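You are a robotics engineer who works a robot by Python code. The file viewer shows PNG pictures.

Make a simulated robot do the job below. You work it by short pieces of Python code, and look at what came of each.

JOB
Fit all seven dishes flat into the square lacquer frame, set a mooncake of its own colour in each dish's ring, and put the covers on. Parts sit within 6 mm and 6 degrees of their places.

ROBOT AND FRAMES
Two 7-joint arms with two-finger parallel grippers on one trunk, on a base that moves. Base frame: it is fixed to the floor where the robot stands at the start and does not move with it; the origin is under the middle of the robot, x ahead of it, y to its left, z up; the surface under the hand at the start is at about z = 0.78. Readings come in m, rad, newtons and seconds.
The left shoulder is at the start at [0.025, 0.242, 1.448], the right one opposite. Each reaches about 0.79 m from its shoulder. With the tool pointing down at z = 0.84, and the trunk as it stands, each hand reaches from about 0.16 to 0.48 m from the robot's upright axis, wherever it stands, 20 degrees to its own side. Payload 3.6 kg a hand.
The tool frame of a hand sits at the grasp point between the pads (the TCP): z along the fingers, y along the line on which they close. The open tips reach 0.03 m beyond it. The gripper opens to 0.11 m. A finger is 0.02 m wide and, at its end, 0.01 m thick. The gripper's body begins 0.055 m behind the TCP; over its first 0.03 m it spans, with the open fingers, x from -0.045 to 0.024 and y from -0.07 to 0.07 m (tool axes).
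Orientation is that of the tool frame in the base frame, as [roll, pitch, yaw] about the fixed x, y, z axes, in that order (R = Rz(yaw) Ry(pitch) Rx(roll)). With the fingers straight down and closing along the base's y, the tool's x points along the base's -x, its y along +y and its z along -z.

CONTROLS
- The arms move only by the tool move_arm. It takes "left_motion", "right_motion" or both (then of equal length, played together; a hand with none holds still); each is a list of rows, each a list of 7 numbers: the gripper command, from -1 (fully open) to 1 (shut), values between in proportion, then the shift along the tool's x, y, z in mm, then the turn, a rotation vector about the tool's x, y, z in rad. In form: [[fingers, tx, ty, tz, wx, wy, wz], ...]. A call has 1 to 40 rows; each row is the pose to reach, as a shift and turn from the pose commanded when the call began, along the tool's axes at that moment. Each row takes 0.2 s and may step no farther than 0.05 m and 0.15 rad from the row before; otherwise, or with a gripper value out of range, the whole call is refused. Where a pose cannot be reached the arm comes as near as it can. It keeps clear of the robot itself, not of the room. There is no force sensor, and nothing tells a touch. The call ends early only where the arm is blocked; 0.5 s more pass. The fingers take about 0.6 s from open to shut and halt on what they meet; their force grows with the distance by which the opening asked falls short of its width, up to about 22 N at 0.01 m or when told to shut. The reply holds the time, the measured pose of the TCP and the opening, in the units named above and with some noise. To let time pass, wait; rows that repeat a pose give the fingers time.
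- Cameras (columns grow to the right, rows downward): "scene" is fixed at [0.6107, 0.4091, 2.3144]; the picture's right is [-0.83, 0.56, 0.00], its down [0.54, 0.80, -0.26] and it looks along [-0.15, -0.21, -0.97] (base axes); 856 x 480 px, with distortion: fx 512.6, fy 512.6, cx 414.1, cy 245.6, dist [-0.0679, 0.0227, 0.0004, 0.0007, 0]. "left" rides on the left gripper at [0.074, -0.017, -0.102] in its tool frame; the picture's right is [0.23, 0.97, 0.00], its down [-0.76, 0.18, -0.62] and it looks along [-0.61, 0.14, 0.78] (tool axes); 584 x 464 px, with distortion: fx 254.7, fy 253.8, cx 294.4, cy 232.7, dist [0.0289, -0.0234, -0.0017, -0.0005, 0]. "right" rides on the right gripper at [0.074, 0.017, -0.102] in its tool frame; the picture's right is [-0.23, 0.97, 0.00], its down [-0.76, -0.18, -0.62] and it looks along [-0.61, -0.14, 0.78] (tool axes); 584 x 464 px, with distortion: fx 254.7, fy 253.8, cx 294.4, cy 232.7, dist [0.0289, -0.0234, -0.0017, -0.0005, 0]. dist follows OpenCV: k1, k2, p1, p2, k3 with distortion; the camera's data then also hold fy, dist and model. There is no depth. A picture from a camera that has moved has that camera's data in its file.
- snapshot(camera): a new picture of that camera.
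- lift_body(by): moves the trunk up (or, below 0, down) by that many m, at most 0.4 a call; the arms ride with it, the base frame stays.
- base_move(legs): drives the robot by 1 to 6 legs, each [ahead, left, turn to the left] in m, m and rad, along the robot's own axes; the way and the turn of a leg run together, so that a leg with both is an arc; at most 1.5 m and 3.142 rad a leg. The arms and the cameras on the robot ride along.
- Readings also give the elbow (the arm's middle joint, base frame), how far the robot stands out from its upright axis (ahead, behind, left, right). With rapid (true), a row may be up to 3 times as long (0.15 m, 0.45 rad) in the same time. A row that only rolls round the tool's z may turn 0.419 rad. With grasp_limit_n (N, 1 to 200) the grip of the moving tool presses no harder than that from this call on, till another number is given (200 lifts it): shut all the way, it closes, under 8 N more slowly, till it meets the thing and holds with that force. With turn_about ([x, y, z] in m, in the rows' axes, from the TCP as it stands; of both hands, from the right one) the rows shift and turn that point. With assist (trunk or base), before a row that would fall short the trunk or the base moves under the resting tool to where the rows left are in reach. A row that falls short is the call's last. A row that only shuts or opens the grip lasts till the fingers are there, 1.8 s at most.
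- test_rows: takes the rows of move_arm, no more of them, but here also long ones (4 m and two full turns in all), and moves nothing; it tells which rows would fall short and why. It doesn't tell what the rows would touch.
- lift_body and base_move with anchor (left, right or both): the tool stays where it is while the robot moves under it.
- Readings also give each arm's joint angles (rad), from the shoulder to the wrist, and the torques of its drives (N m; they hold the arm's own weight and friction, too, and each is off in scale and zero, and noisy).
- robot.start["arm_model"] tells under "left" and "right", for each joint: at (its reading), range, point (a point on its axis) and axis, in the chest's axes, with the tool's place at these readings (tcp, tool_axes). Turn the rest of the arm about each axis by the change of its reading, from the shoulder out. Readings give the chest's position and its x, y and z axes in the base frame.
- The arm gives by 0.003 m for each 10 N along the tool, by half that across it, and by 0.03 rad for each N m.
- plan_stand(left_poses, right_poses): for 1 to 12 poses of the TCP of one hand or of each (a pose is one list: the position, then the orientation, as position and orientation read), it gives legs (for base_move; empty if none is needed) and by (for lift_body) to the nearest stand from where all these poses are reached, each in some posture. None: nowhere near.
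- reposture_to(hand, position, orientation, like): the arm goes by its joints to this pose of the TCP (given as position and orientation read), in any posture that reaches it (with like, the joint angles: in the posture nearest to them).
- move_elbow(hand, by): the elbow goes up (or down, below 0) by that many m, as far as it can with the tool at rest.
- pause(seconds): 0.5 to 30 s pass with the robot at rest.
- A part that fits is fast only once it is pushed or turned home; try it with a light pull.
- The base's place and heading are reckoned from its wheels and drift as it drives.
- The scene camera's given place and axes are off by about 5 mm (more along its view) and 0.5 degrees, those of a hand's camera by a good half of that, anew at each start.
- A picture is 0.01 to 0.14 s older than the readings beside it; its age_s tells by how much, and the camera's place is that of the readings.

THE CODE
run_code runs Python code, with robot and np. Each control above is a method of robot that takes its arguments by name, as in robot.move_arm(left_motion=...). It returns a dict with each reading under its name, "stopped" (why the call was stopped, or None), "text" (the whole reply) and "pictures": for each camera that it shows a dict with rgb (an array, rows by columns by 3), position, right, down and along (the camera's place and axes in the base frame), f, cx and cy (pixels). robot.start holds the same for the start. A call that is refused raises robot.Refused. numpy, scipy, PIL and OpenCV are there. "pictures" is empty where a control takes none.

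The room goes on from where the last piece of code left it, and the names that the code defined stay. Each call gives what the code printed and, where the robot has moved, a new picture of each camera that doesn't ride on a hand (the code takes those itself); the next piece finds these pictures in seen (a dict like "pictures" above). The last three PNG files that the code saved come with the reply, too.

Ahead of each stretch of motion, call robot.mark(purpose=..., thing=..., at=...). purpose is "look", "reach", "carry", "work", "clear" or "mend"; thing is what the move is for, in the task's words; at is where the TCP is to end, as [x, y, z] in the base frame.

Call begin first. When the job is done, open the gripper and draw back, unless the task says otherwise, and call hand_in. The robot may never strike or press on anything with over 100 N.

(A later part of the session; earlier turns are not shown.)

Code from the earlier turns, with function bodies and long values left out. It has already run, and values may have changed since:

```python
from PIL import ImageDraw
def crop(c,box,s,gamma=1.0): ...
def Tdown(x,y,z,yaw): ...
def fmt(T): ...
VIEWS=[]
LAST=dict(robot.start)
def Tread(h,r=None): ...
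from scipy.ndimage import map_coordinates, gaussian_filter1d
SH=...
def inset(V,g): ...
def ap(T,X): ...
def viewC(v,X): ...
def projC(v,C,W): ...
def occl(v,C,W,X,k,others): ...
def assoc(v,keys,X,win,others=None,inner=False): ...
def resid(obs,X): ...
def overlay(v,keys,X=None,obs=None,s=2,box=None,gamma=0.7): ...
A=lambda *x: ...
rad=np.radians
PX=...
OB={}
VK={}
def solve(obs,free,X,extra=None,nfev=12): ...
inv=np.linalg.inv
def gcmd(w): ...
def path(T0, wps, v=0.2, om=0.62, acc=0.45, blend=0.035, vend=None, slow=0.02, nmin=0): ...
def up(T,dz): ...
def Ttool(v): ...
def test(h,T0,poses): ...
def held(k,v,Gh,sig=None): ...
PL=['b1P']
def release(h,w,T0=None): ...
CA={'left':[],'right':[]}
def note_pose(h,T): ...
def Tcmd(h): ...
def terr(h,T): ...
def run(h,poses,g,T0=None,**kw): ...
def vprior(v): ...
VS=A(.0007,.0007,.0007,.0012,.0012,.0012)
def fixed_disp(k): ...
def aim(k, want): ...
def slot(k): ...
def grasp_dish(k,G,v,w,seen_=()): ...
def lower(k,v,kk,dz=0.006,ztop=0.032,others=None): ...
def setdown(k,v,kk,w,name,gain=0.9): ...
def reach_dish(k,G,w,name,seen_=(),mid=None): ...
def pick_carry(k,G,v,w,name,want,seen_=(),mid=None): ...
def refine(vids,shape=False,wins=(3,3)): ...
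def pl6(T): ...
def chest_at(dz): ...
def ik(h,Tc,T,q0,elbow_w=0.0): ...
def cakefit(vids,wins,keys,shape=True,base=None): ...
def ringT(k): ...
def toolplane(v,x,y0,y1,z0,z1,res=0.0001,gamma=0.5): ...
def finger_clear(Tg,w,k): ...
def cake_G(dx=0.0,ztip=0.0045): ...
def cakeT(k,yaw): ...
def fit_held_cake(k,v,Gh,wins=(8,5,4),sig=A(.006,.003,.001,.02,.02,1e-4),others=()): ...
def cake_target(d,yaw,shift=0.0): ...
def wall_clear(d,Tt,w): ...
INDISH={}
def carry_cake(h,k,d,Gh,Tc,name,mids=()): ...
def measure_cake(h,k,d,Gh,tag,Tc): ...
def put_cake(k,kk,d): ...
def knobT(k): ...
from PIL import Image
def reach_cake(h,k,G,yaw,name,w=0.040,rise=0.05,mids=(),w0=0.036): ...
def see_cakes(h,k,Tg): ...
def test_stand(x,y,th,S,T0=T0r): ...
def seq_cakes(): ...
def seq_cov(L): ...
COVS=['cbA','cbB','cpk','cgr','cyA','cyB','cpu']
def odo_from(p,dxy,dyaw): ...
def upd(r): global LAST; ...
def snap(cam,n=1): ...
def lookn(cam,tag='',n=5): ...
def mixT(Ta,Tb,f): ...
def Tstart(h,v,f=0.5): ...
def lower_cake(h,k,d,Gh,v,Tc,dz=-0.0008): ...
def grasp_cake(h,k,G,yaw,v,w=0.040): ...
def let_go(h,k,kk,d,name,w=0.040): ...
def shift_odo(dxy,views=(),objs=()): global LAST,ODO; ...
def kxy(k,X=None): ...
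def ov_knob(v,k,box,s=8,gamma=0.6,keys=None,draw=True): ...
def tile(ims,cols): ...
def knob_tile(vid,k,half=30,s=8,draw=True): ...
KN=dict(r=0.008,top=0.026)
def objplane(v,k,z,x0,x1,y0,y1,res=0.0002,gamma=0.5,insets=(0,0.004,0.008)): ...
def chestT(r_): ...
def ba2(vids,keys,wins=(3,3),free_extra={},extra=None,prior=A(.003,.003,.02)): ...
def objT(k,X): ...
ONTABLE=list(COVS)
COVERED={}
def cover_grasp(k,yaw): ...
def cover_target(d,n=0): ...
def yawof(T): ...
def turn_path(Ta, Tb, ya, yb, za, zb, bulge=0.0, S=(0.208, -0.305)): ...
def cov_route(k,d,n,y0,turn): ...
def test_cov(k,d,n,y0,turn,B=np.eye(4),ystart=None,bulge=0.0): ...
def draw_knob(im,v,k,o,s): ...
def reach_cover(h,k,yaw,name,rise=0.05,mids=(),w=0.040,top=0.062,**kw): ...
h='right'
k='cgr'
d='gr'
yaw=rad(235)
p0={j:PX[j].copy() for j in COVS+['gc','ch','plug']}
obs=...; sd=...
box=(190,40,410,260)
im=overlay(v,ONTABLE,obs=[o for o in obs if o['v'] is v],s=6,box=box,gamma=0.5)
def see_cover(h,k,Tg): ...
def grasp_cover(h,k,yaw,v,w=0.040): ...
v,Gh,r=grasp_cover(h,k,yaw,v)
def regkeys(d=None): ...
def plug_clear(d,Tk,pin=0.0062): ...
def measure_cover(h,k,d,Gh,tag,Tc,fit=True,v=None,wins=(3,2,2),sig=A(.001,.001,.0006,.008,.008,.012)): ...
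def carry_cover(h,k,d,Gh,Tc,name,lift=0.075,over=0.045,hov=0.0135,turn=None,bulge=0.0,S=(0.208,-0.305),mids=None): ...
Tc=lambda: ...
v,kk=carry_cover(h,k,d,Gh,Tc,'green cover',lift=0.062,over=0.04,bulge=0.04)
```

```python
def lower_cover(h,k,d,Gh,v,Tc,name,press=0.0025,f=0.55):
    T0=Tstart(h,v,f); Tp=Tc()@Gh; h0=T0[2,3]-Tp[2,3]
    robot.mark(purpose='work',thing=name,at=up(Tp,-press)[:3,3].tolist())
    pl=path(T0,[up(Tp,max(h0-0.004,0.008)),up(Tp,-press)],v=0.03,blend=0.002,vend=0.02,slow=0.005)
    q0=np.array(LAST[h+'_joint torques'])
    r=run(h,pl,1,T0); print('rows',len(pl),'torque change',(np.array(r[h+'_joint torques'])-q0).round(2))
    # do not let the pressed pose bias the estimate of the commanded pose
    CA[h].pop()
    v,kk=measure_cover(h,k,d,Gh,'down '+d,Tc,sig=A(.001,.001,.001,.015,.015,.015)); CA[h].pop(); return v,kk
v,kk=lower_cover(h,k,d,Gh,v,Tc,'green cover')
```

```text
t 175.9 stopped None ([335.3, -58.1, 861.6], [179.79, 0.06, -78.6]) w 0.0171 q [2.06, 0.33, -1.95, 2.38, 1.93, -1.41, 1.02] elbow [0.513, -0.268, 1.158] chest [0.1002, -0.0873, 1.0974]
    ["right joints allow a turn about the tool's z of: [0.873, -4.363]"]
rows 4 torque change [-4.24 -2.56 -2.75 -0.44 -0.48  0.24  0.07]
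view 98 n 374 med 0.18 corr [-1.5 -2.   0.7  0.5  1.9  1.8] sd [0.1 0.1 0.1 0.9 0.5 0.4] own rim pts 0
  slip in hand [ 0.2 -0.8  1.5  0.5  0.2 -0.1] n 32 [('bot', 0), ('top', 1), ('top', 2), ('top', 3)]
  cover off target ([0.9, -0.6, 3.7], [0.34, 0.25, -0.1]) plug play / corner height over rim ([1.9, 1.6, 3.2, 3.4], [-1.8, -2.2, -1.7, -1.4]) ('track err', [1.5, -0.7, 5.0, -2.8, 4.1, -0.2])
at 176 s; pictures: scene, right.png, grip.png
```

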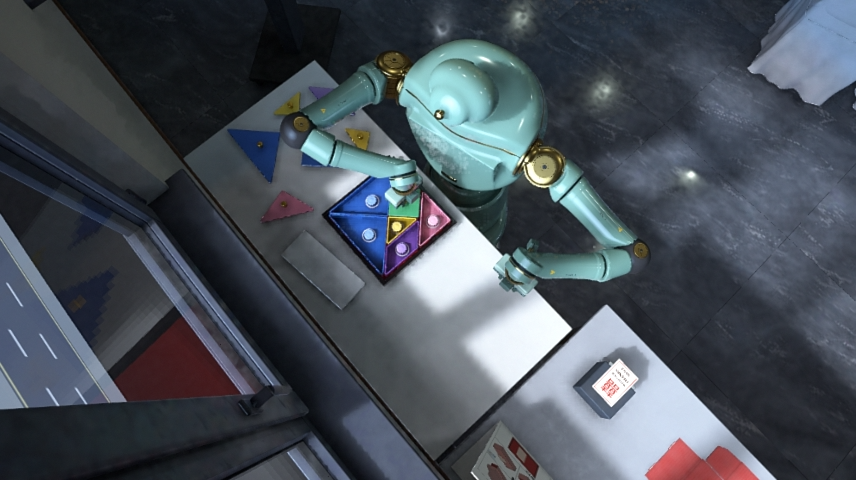

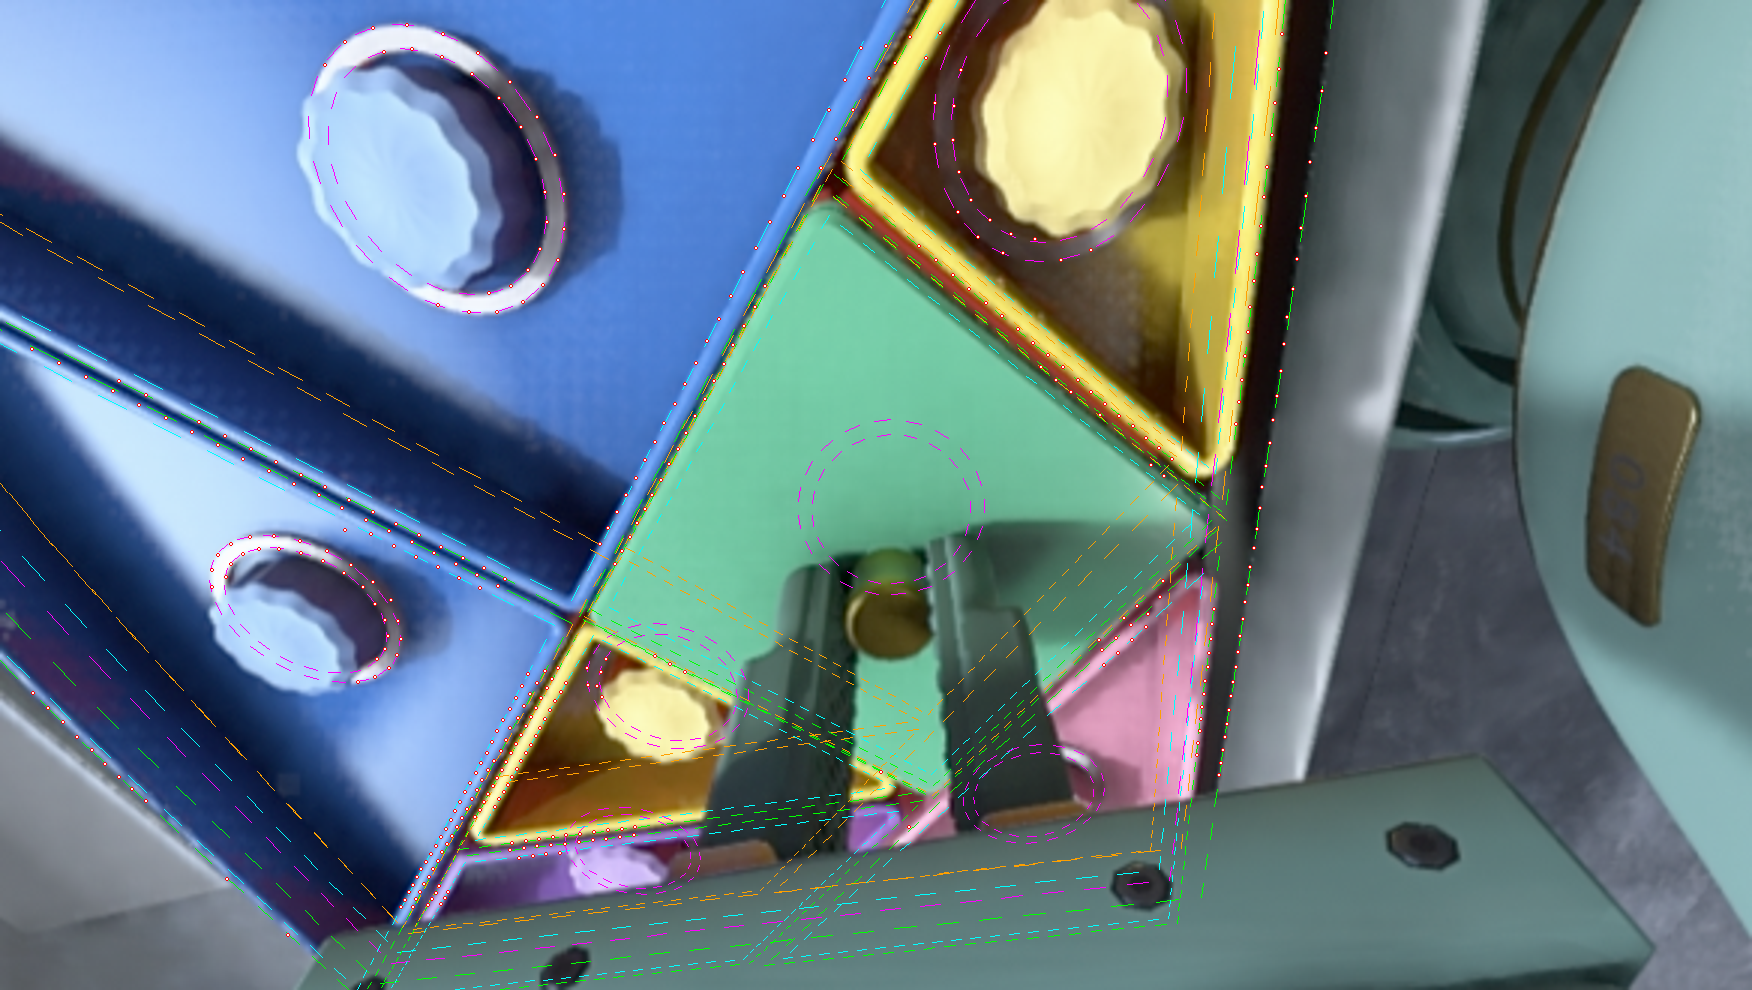

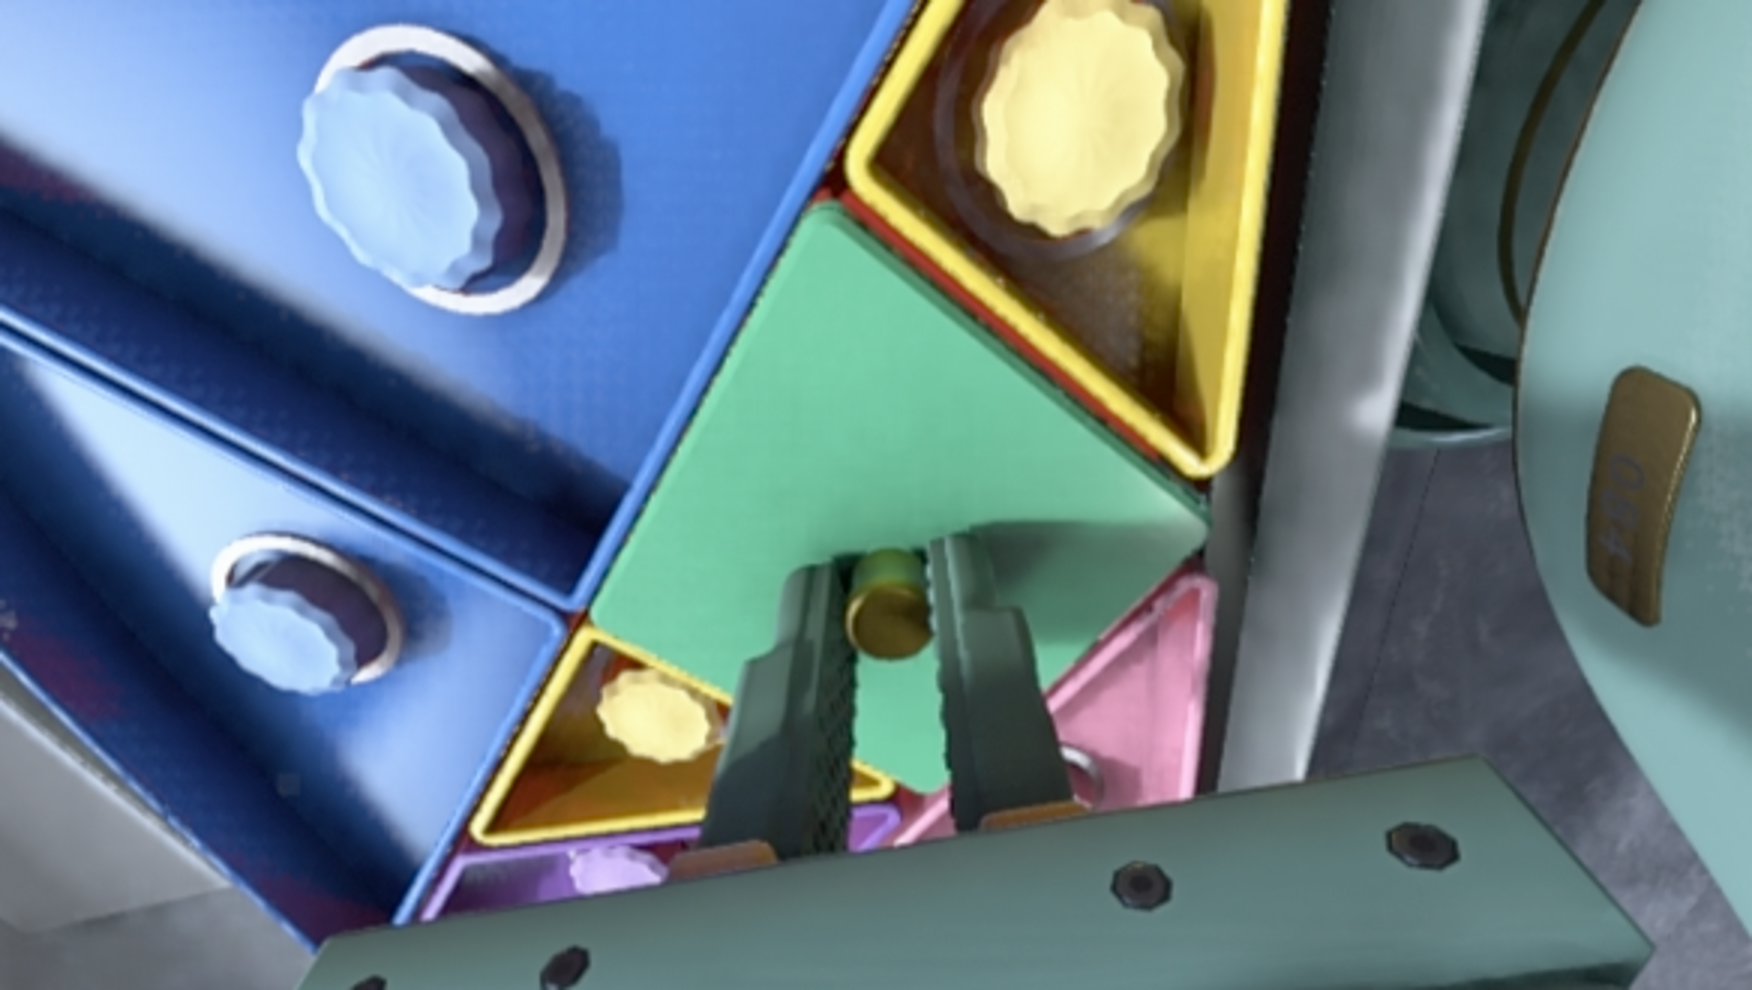

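```python
def edge_profile(v,k,i,s0,s1,z=0.0,d0=-0.008,d1=0.036,X=None):
    X=X or PX; V,N=inset(SH[OB[k]['shape']]*X['a'][0],0); T=objT(k,X); C=viewC(v,X); cl=ap(inv(T),C[:3,3]); ds=np.arange(d0,d1,0.0002); out=[]
    for s_ in np.linspace(s0,s1,40):
        P=V[i]*(1-s_)+V[(i+1)%len(V)]*s_; Q=np.c_[P[None]-ds[:,None]*N[i],np.full(len(ds),z)]; uv=projC(v,C,ap(T,Q))
        out.append(np.stack([map_coordinates(v['rgb'][...,c_].astype(float),[uv[:,1],uv[:,0]],order=1) for c_ in range(3)],1))
    return ds,np.mean(out,0),(cl[:2]-V[i])@N[i],cl[2]-z
def plot_prof(items,W=1500,Hh=230):
    im=Image.new('RGB',(W,Hh*len(items)),'white'); dr=ImageDraw.Draw(im)
    for j,(lab,(ds,pr,D,Z)) in enumerate(items):
        x=(ds-ds[0])/(ds[-1]-ds[0])*W; y0=j*Hh; mx=pr.max()
        for q in range(len(ds)-1): dr.rectangle([x[q],y0,x[q+1],y0+50],fill=tuple(int(c_) for c_ in 255*(pr[q]/255)**0.5))
        for m in np.arange(np.ceil(ds[0]*500)*2,ds[-1]*1000,2): xx=(m/1000-ds[0])/(ds[-1]-ds[0])*W; dr.line([(xx,y0+50),(xx,y0+Hh)],fill=(220,220,220)); dr.text((xx+2,y0+52),'%d'%m,fill='black')
        for c_,col in enumerate(['red','green','blue']): dr.line(list(zip(x,y0+Hh-5-pr[:,c_]/mx*(Hh-70))),fill=col)
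        dr.text((5,y0+70),'%s D=%.3f Z=%.3f ratio %.2f'%(lab,D,Z,D/Z),fill='black')
    return im
X0=dict(PX); X0['cgr']=PX['cgr']+A(0.0011,0.0008,0)
def vis_range(v,k,i,X=None):
    X=X or PX; V,N=inset(SH[OB[k]['shape']]*X['a'][0],0); s_=np.linspace(0.12,0.88,39); ok=np.ones(39,bool); C=viewC(v,X)
    for dd in (-0.005,0.03):
        W=ap(objT(k,X),np.c_[V[i]*(1-s_[:,None])+V[(i+1)%len(V)]*s_[:,None]-dd*N[i],0*s_]); uv=projC(v,C,W)
        ok&=(uv[:,0]>1)&(uv[:,0]<582)&(uv[:,1]>1)&~occl(v,C,W,X,k,[])
    return (s_[ok].min(),s_[ok].max()) if ok.sum()>1 else None
items=[]
for vid,k_,i in [(70,'cgr',3),(75,'cgr',3),(73,'cbB',1),(72,'cbB',1),(96,'cpk',1),(96,'cpk',2),(95,'cpk',1),(95,'cpk',2),(70,'cbB',1),(75,'cpk',0)]:
    rg=vis_range(VIEWS[vid],k_,i,X0)
    if rg:
        p=edge_profile(VIEWS[vid],k_,i,*rg,X=X0)
        if p[2]>0: items.append(('%d %s %d %s'%(vid,k_,i,np.round(rg,2)),p))
plot_prof(items).save('edges.png')
```

```text
at 176 s; pictures: none, as the robot has not moved
```

```python
print([a_ for a_,b_ in items])
plot_prof(items[:5]).save('edges.png'); plot_prof(items[5:]).save('edges2.png')
```

```text
['70 cgr 3 [0.52 0.88]', '75 cgr 3 [0.12 0.14]', '73 cbB 1 [0.46 0.84]', '72 cbB 1 [0.46 0.88]', '96 cpk 2 [0.16 0.4 ]', '95 cpk 1 [0.86 0.88]', '95 cpk 2 [0.12 0.4 ]', '70 cbB 1 [0.12 0.3 ]', '75 cpk 0 [0.12 0.86]']
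at 176 s; pictures: edges.png, edges2.png
```

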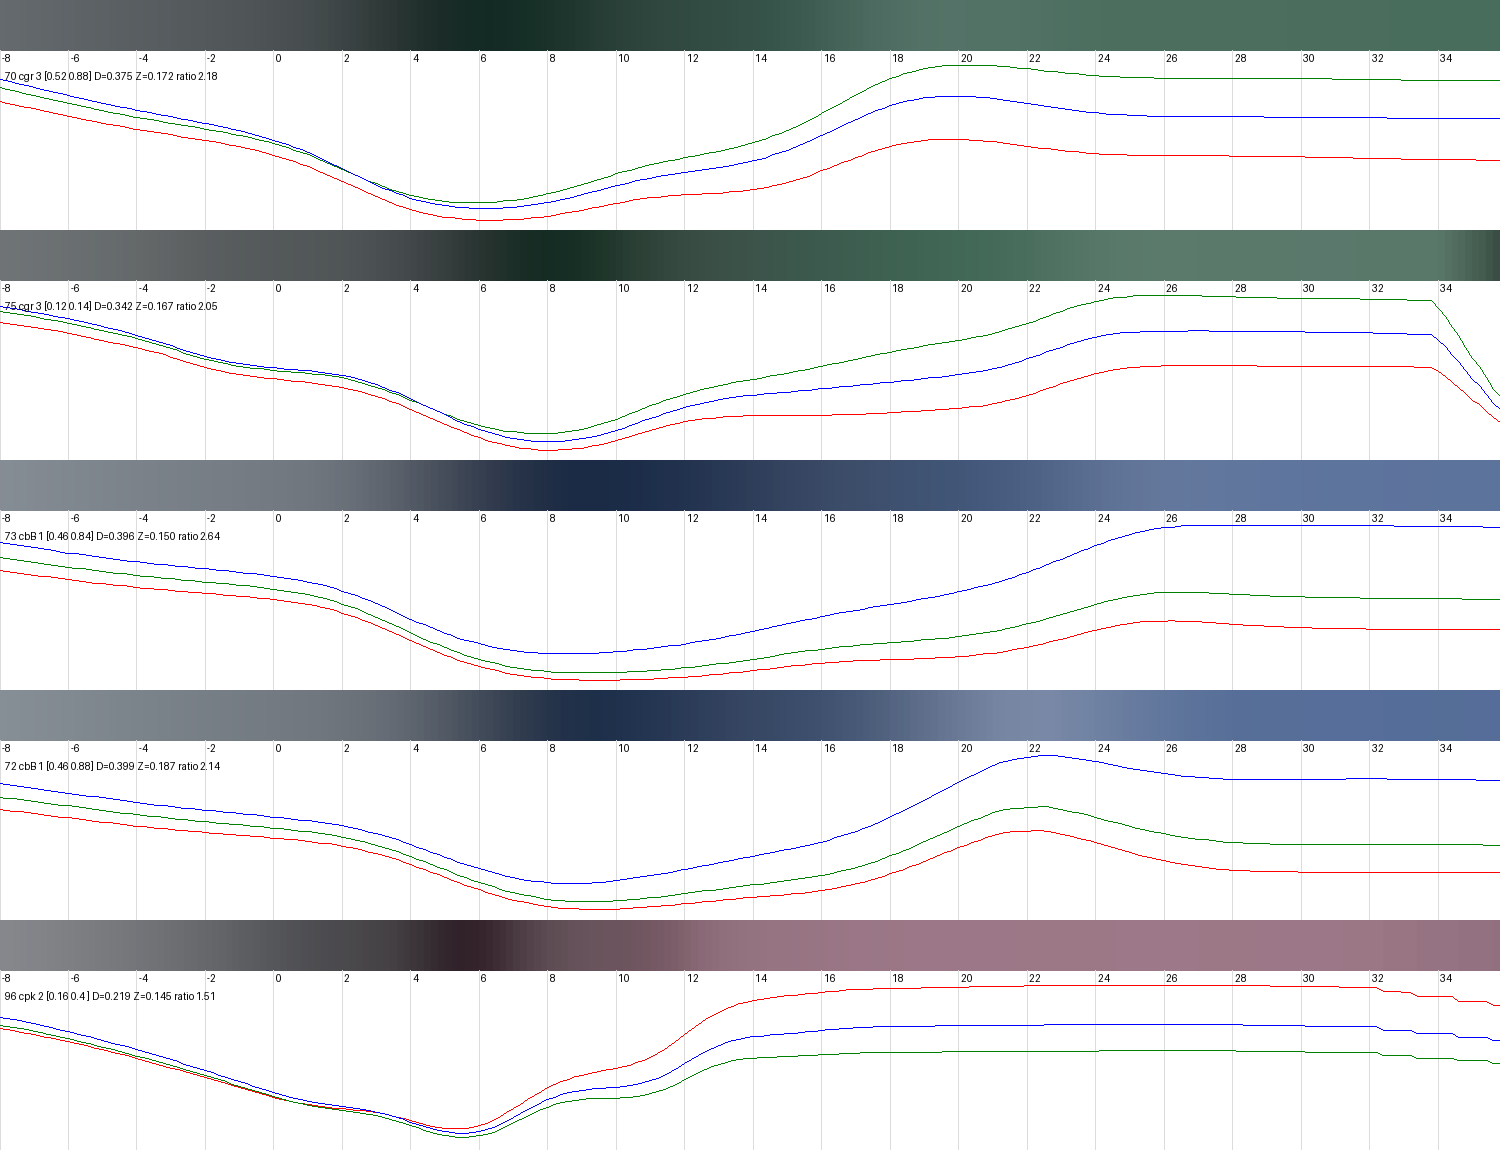

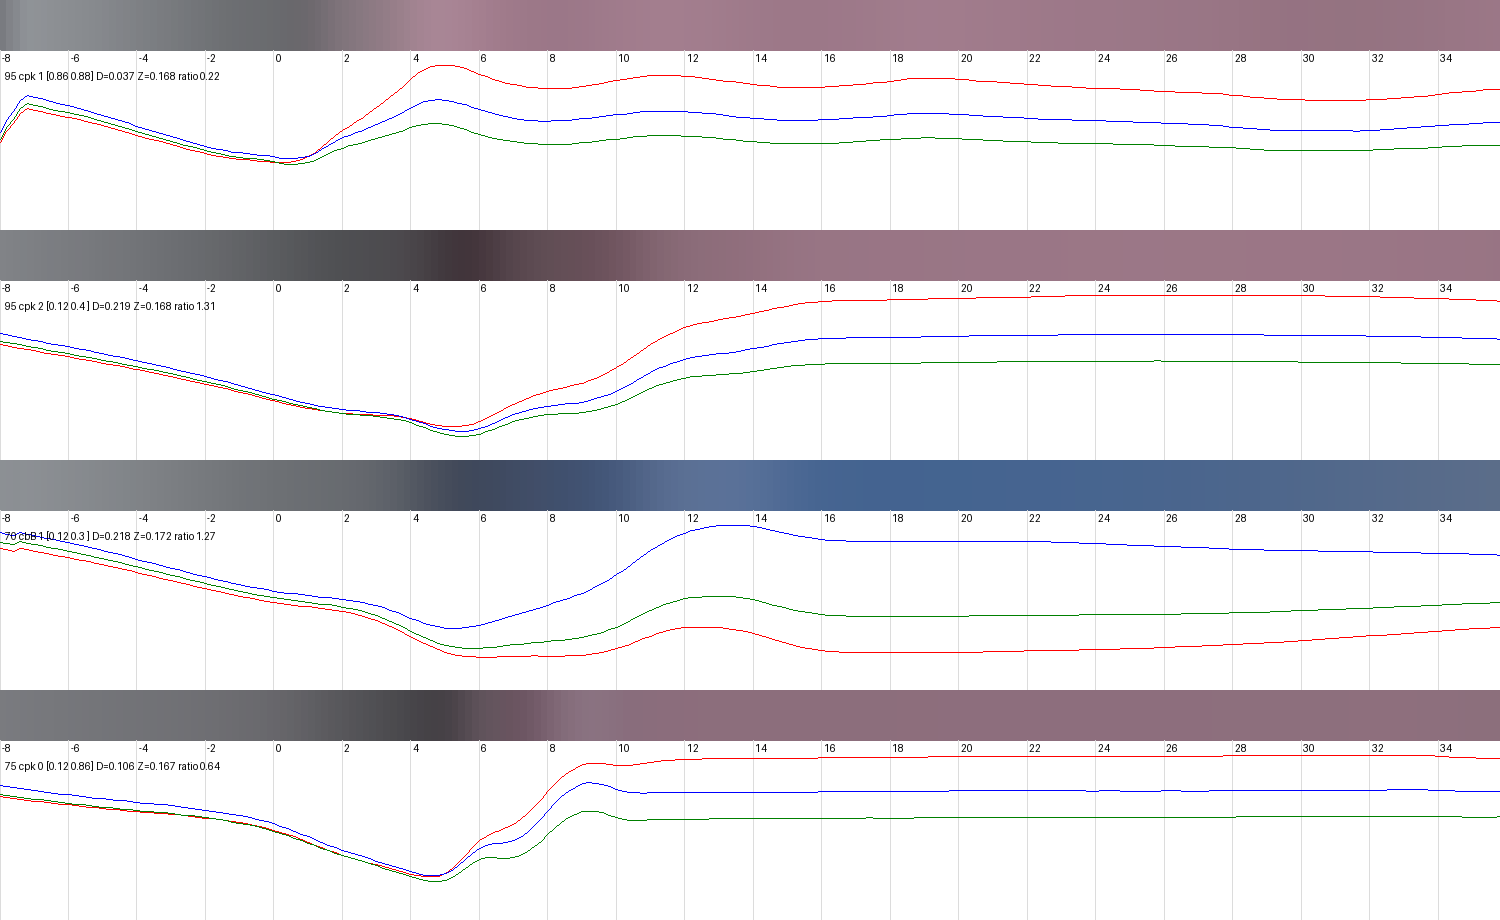

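```python
PX['pd']=A(0.004)
def let_go_cover(h,k,kk,d,name,ease=0.0,w=0.036):
    T0=Tcmd(h); robot.mark(purpose='clear',thing=name,at=up(T0,0.05)[:3,3].tolist())
    if ease: r=run(h,[up(T0,ease)]*2,gcmd(w),T0)
    else: r=release(h,w)
    T=objT(kk,PX); kp=k+'P'; OB[kp]=dict(OB[k],base='dish'); PX[kp]=A(T[0,3],T[1,3],yawof(T)); COVERED[d]=kp
    v=lookn(h,'released '+k); return check_cover(h,v,kp,d)
def check_cover(h,v,kp,d,note=True):
    rk=regkeys(); VK[v['id']]=rk+[c for j,c in INDISH.items() if j not in COVERED]+ONTABLE; v['VS']=VS*2
    for win in (6,4,3):
        obs=assoc(v,[j for j in rk if j!=kp],PX,win,others=VK[v['id']],inner=True); solve(obs,{'view%d'%v['id']:(vprior(v),v['VS'])},PX,nfev=4)
    if note: note_pose(h,Ttool(v))
    kf=kp+'_f%d'%v['id']; OB[kf]=dict(OB[kp],T0=objT(kp,PX),base='air'); PX[kf]=np.zeros(6); sig=A(.002,.002,.002,.02,.02,.02)
    for win in (3,2,2):
        o2=assoc(v,[kf],PX,win,others=[kf]); sd=solve(o2,{kf:(np.zeros(6),sig)},PX,nfev=4)
    p0=PX[kp].copy(); o3=assoc(v,[kp],PX,2,others=[kp]); solve(o3,{kp:(None,A(.002,.002,.02))},PX,nfev=4)
    print('view',v['id'],fmt(Ttool(v)),'free fit vs seat',fmt(inv(cover_target(d,round((PX[kp][2]-PX[d+'P'][2])/{'Q':np.pi/2,'P':np.pi}.get(OB[d]['shape'],2*np.pi))))@objT(kf,PX)),'sd',(sd[kf]*[1000,1000,1000,57.3,57.3,57.3]).round(1),'n',sum(len(o['s']) for o in o2))
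    print('  flat fit',plug_clear(d,objT(kp,PX),0.0051),'med %.2f'%np.median(np.abs(np.concatenate(resid(o3,PX)))),terr(h,Ttool(v)))
    im=overlay(v,rk,obs=obs+o3,s=3,box=(0,0,584,330)); draw_knob(im,v,kp,(0,0),3); im.save('rel.png'); return v
def plug_clear(d,Tk,pin=0.0051):
    V0=SH[OB[d]['shape']]*PX['a'][0]; V,N=inset(V0,0.0036); P,_=inset(V0,pin); D=inv(objT(d+'P',PX))@Tk
    Q=ap(D,np.c_[P,np.zeros(len(P))]); return (((N*V).sum(1)-Q[:,:2]@N.T).min(0)*1000).round(1).tolist(),((Q[:,2]-PX['H'][0])*1000).round(1).tolist()
vdown=v
v=let_go_cover(h,k,kk,d,'green cover',ease=0.004)
tile([crop(vdown,(170,40,430,290),3,0.7),crop(v,(170,40,430,290),3,0.7)],2).save('grip.png')
```

```text
t 177.1 stopped None ([335.5, -58.9, 860.2], [179.79, 0.06, -78.6]) w 0.0361 q [2.07, 0.33, -1.95, 2.38, 1.93, -1.41, 1.02] elbow [0.513, -0.268, 1.158] chest [0.101, -0.0866, 1.0951]
    ["right joints allow a turn about the tool's z of: [0.873, -4.363]"]
view 99 ([336.2, -60.1, 860.3], [179.62, 0.08, -78.61]) free fit vs seat ([1.0, -0.8, 2.6], [0.2, -0.41, -0.28]) sd [0.1 0.1 0.6 0.3 0.8 0.2] n 33
  flat fit ([0.8, 0.5, 1.9, 2.2], [-4.0, -4.0, -4.0, -4.0]) med 0.26 ('track err', [1.3, -1.4, 0.6, -1.9, 4.8, -0.2])
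at 177 s; pictures: scene, rel.png, grip.png
```

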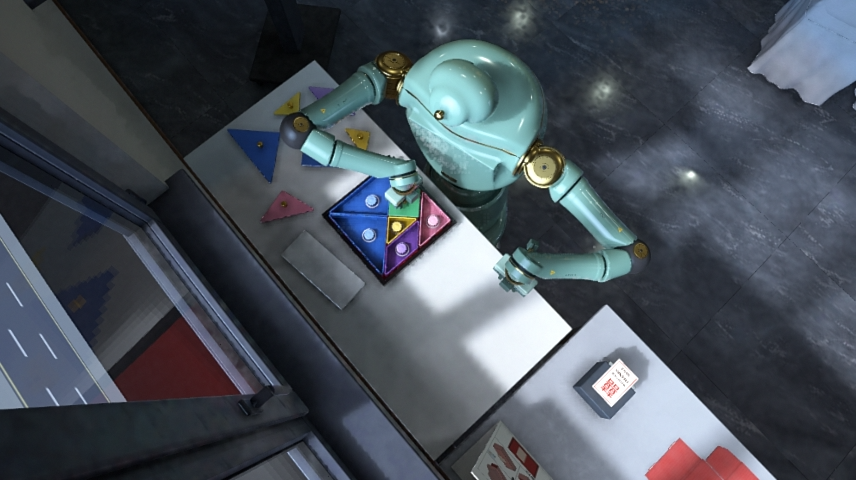

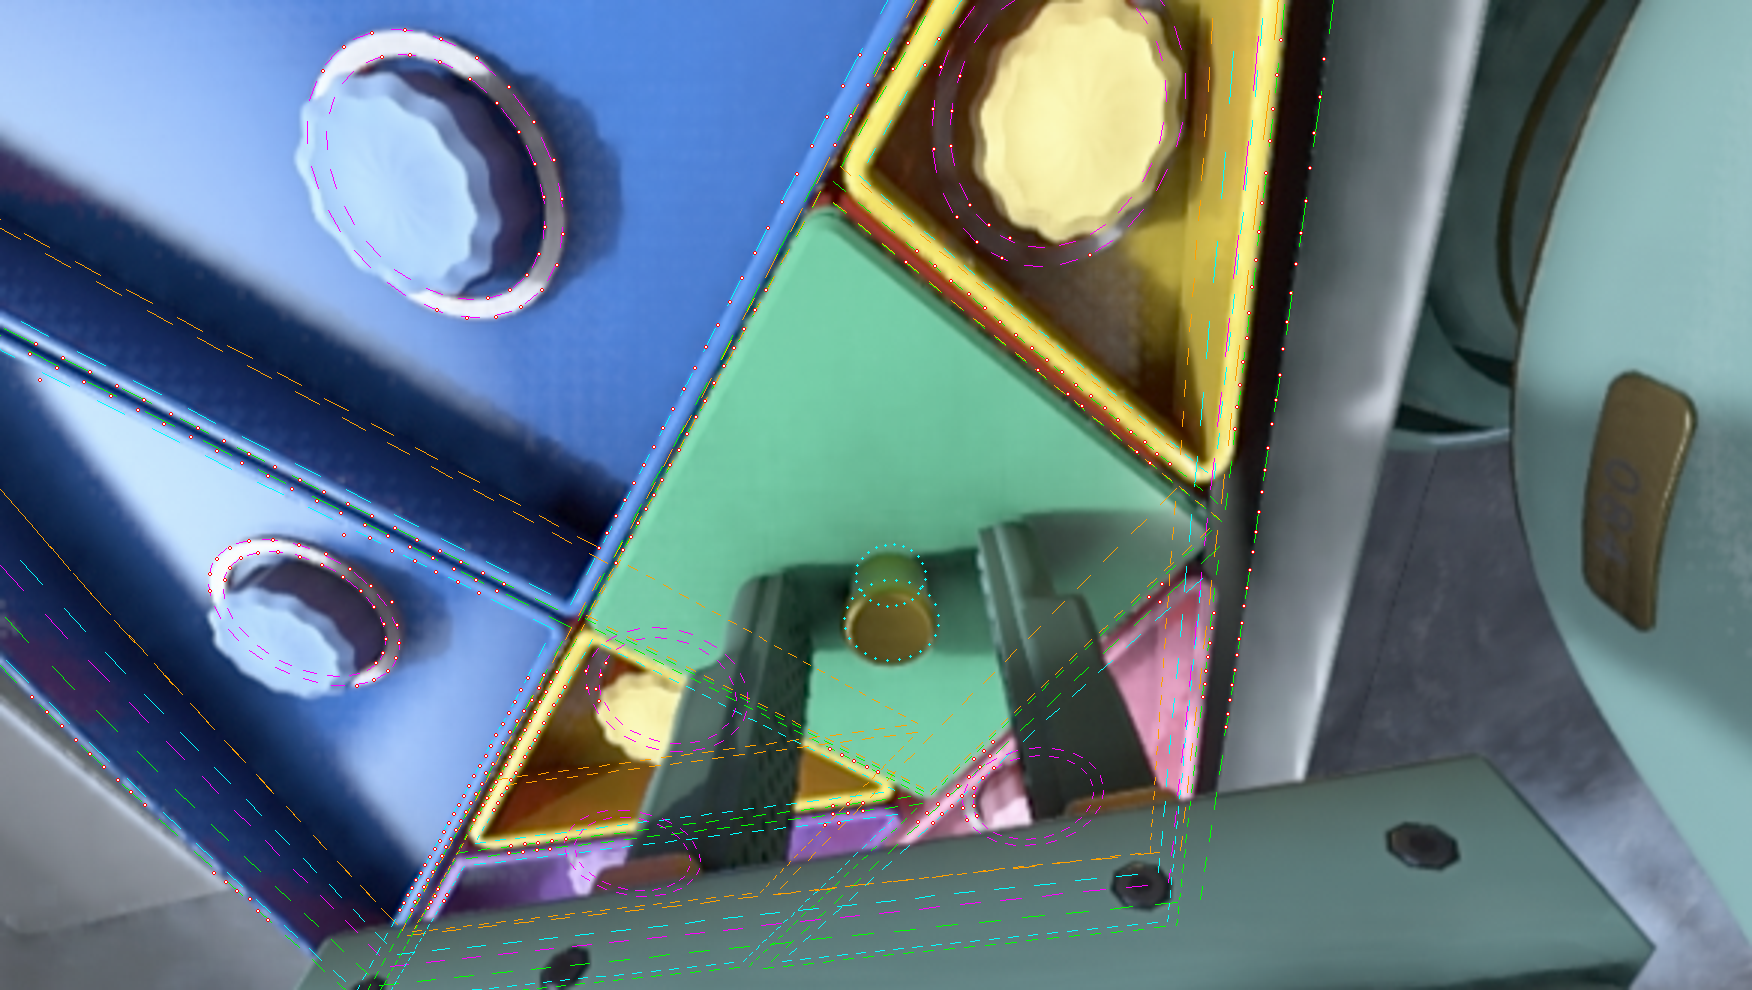

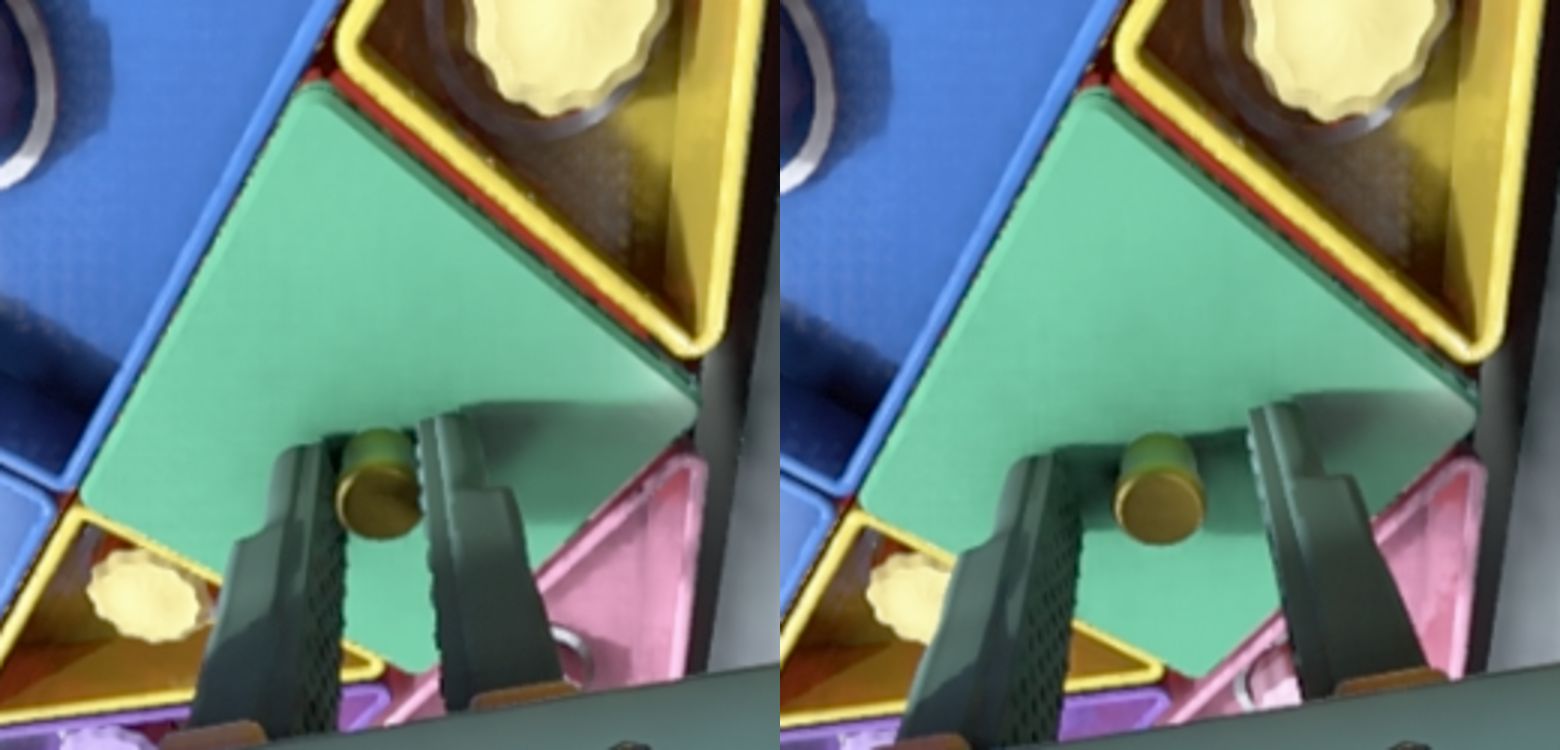

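```python
k='cbB'; d='b2'; yaw=PX['cbB'][2]+np.pi; print(np.degrees(yaw))
v=reach_cover(h,k,yaw,'blue cover',rise=0.04,mids=[Tdown(0.50,-0.19,0.895,rad(279))],w=0.036)
```

```text
275.60200850421194
16 every row is in reach
t 180.6 stopped None ([610.6, -496.2, 850.6], [-179.91, 0.06, -84.22]) w 0.0361 q [2.03, 1.61, -1.94, 1.65, 2.07, -1.7, -0.73] elbow [0.339, -0.59, 1.085] chest [0.1011, -0.0869, 1.0951]
    ["right joints allow a turn about the tool's z of: [3.665, -2.269]"]
100 ([611.0, -495.2, 849.2], [179.92, 0.07, -84.32]) ([610.1, -495.8, 822.9], [180.0, 0.0, -84.4]) moved [-0.  -1.5 -0.1] n 135 med 0.11 [('bot', 2), ('top', 0), ('top', 1)] [-0.9  0.4  2.5 -0.4  0.   0.6]
at 181 s; pictures: scene, right.png
```

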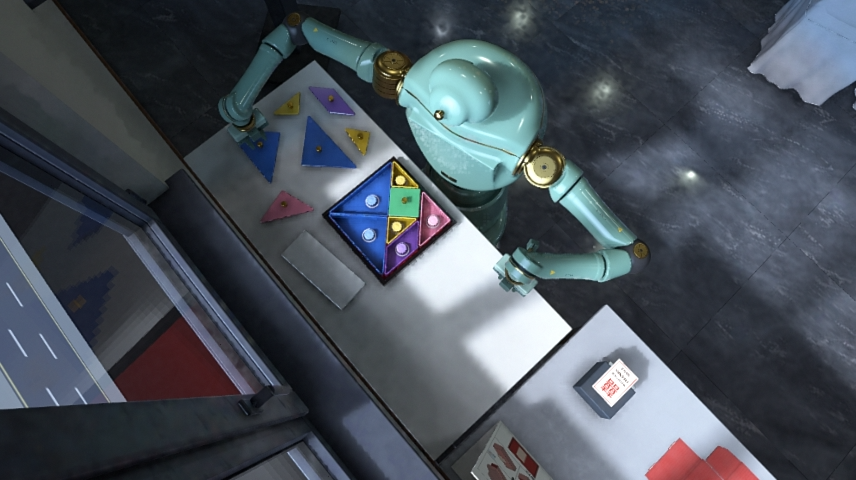

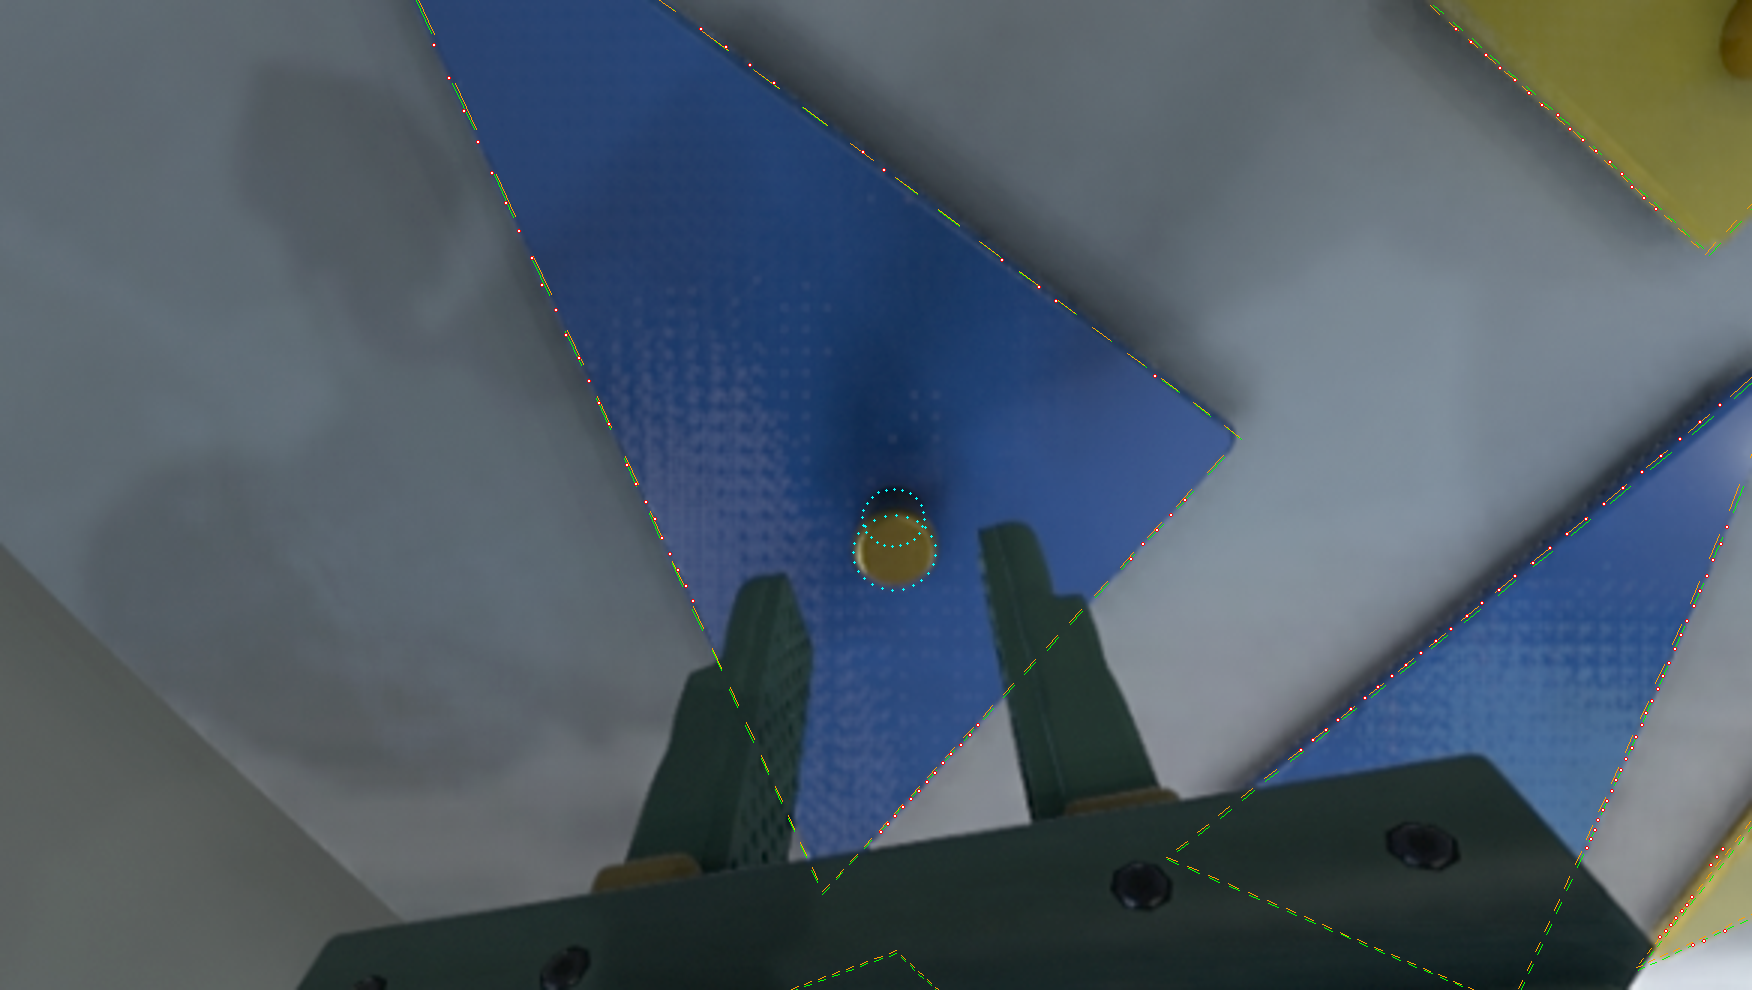

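```python
v,Gh,r=grasp_cover(h,k,yaw,v,w=0.036); vgrip=v
```

```text
t 183.1 stopped None ([610.2, -497.6, 823.6], [179.91, 0.0, -84.51]) w 0.0175 q [1.97, 1.59, -1.97, 1.64, 2.02, -1.58, -0.78] elbow [0.342, -0.588, 1.082] chest [0.1008, -0.0868, 1.0952]
    ["right joints allow a turn about the tool's z of: [3.665, -2.094]"]
101 ([609.6, -497.4, 822.3], [179.9, 0.17, -84.69]) ([610.1, -497.3, 822.9], [180.0, 0.0, -84.4]) moved [-0.8  0.4  0.4] Gh ([-0.5, 10.5, 42.5], [179.9, 0.17, 179.45]) knob in tool [-0.4  0.2 16.5] n 92 med 0.13 [('bot', 2), ('top', 0), ('top', 1)] ('track err', [0.1, 0.3, -1.1, 3.4, 2.9, -4.3])
at 183 s; pictures: scene, grip.png
```

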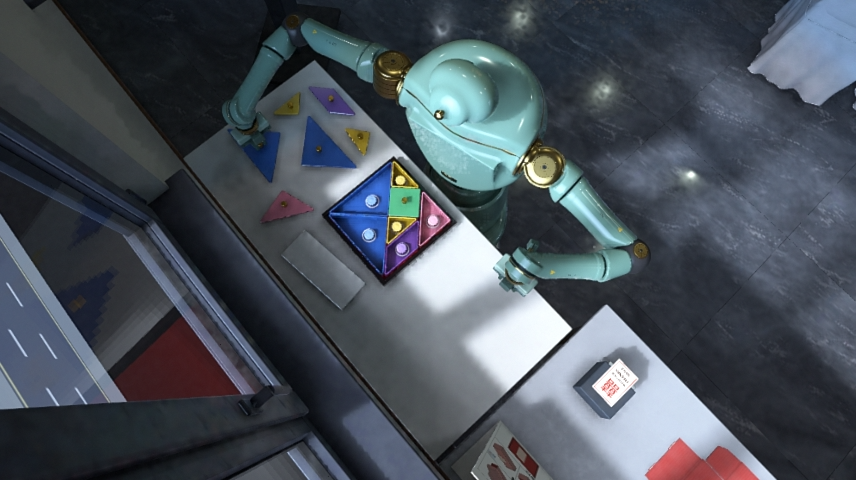

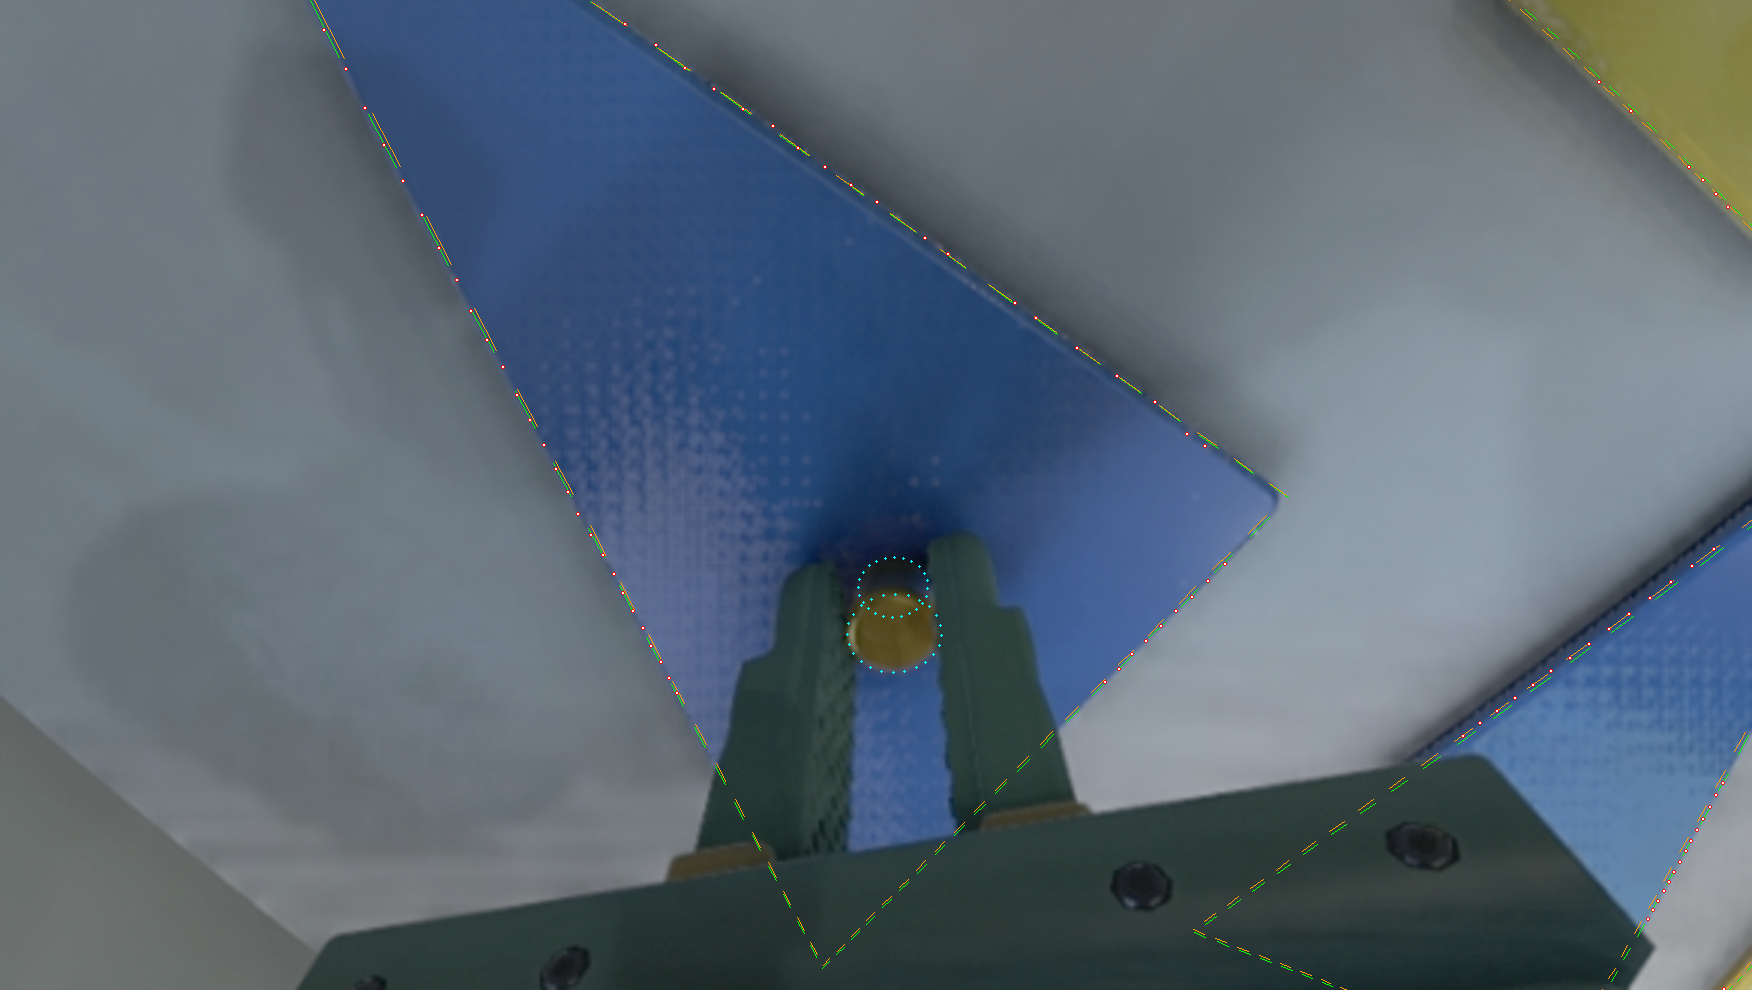

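```python
Tc=lambda: cover_target(d,0)
v,kk=carry_cover(h,k,d,Gh,Tc,'blue cover',lift=0.064,over=0.036,hov=0.0115)
```

```text
16 1 every row is in reach
t 186.7 stopped None ([482.5, -38.8, 870.0], [-179.97, 0.17, -83.53]) w 0.0175 q [1.97, 0.52, -1.86, 1.97, 2.08, -1.58, 0.59] elbow [0.518, -0.321, 1.13] chest [0.1012, -0.0867, 1.0953]
    ["right joints allow a turn about the tool's z of: [2.967, -4.189]"]
view 102 n 173 med 0.25 corr [-0.5 -2.3 -0.7 -7.1  0.4 -0.7] sd [0.2 0.2 0.2 1.1 1.  0.9] own rim pts 0
  slip in hand [ 0.7 -0.6  0.   0.   0.2 -0.1] n 60 [('bot', 2), ('top', 0), ('top', 1)]
  cover off target ([-0.0, 0.0, 10.6], [-0.32, -0.16, -0.4]) plug play / corner height over rim ([0.7, 1.1, 0.7], [6.5, 7.2, 6.1]) ('track err', [-0.8, -1.0, -1.0, 6.7, -5.2, -4.5])
at 187 s; pictures: scene, right.png, grip.png
```

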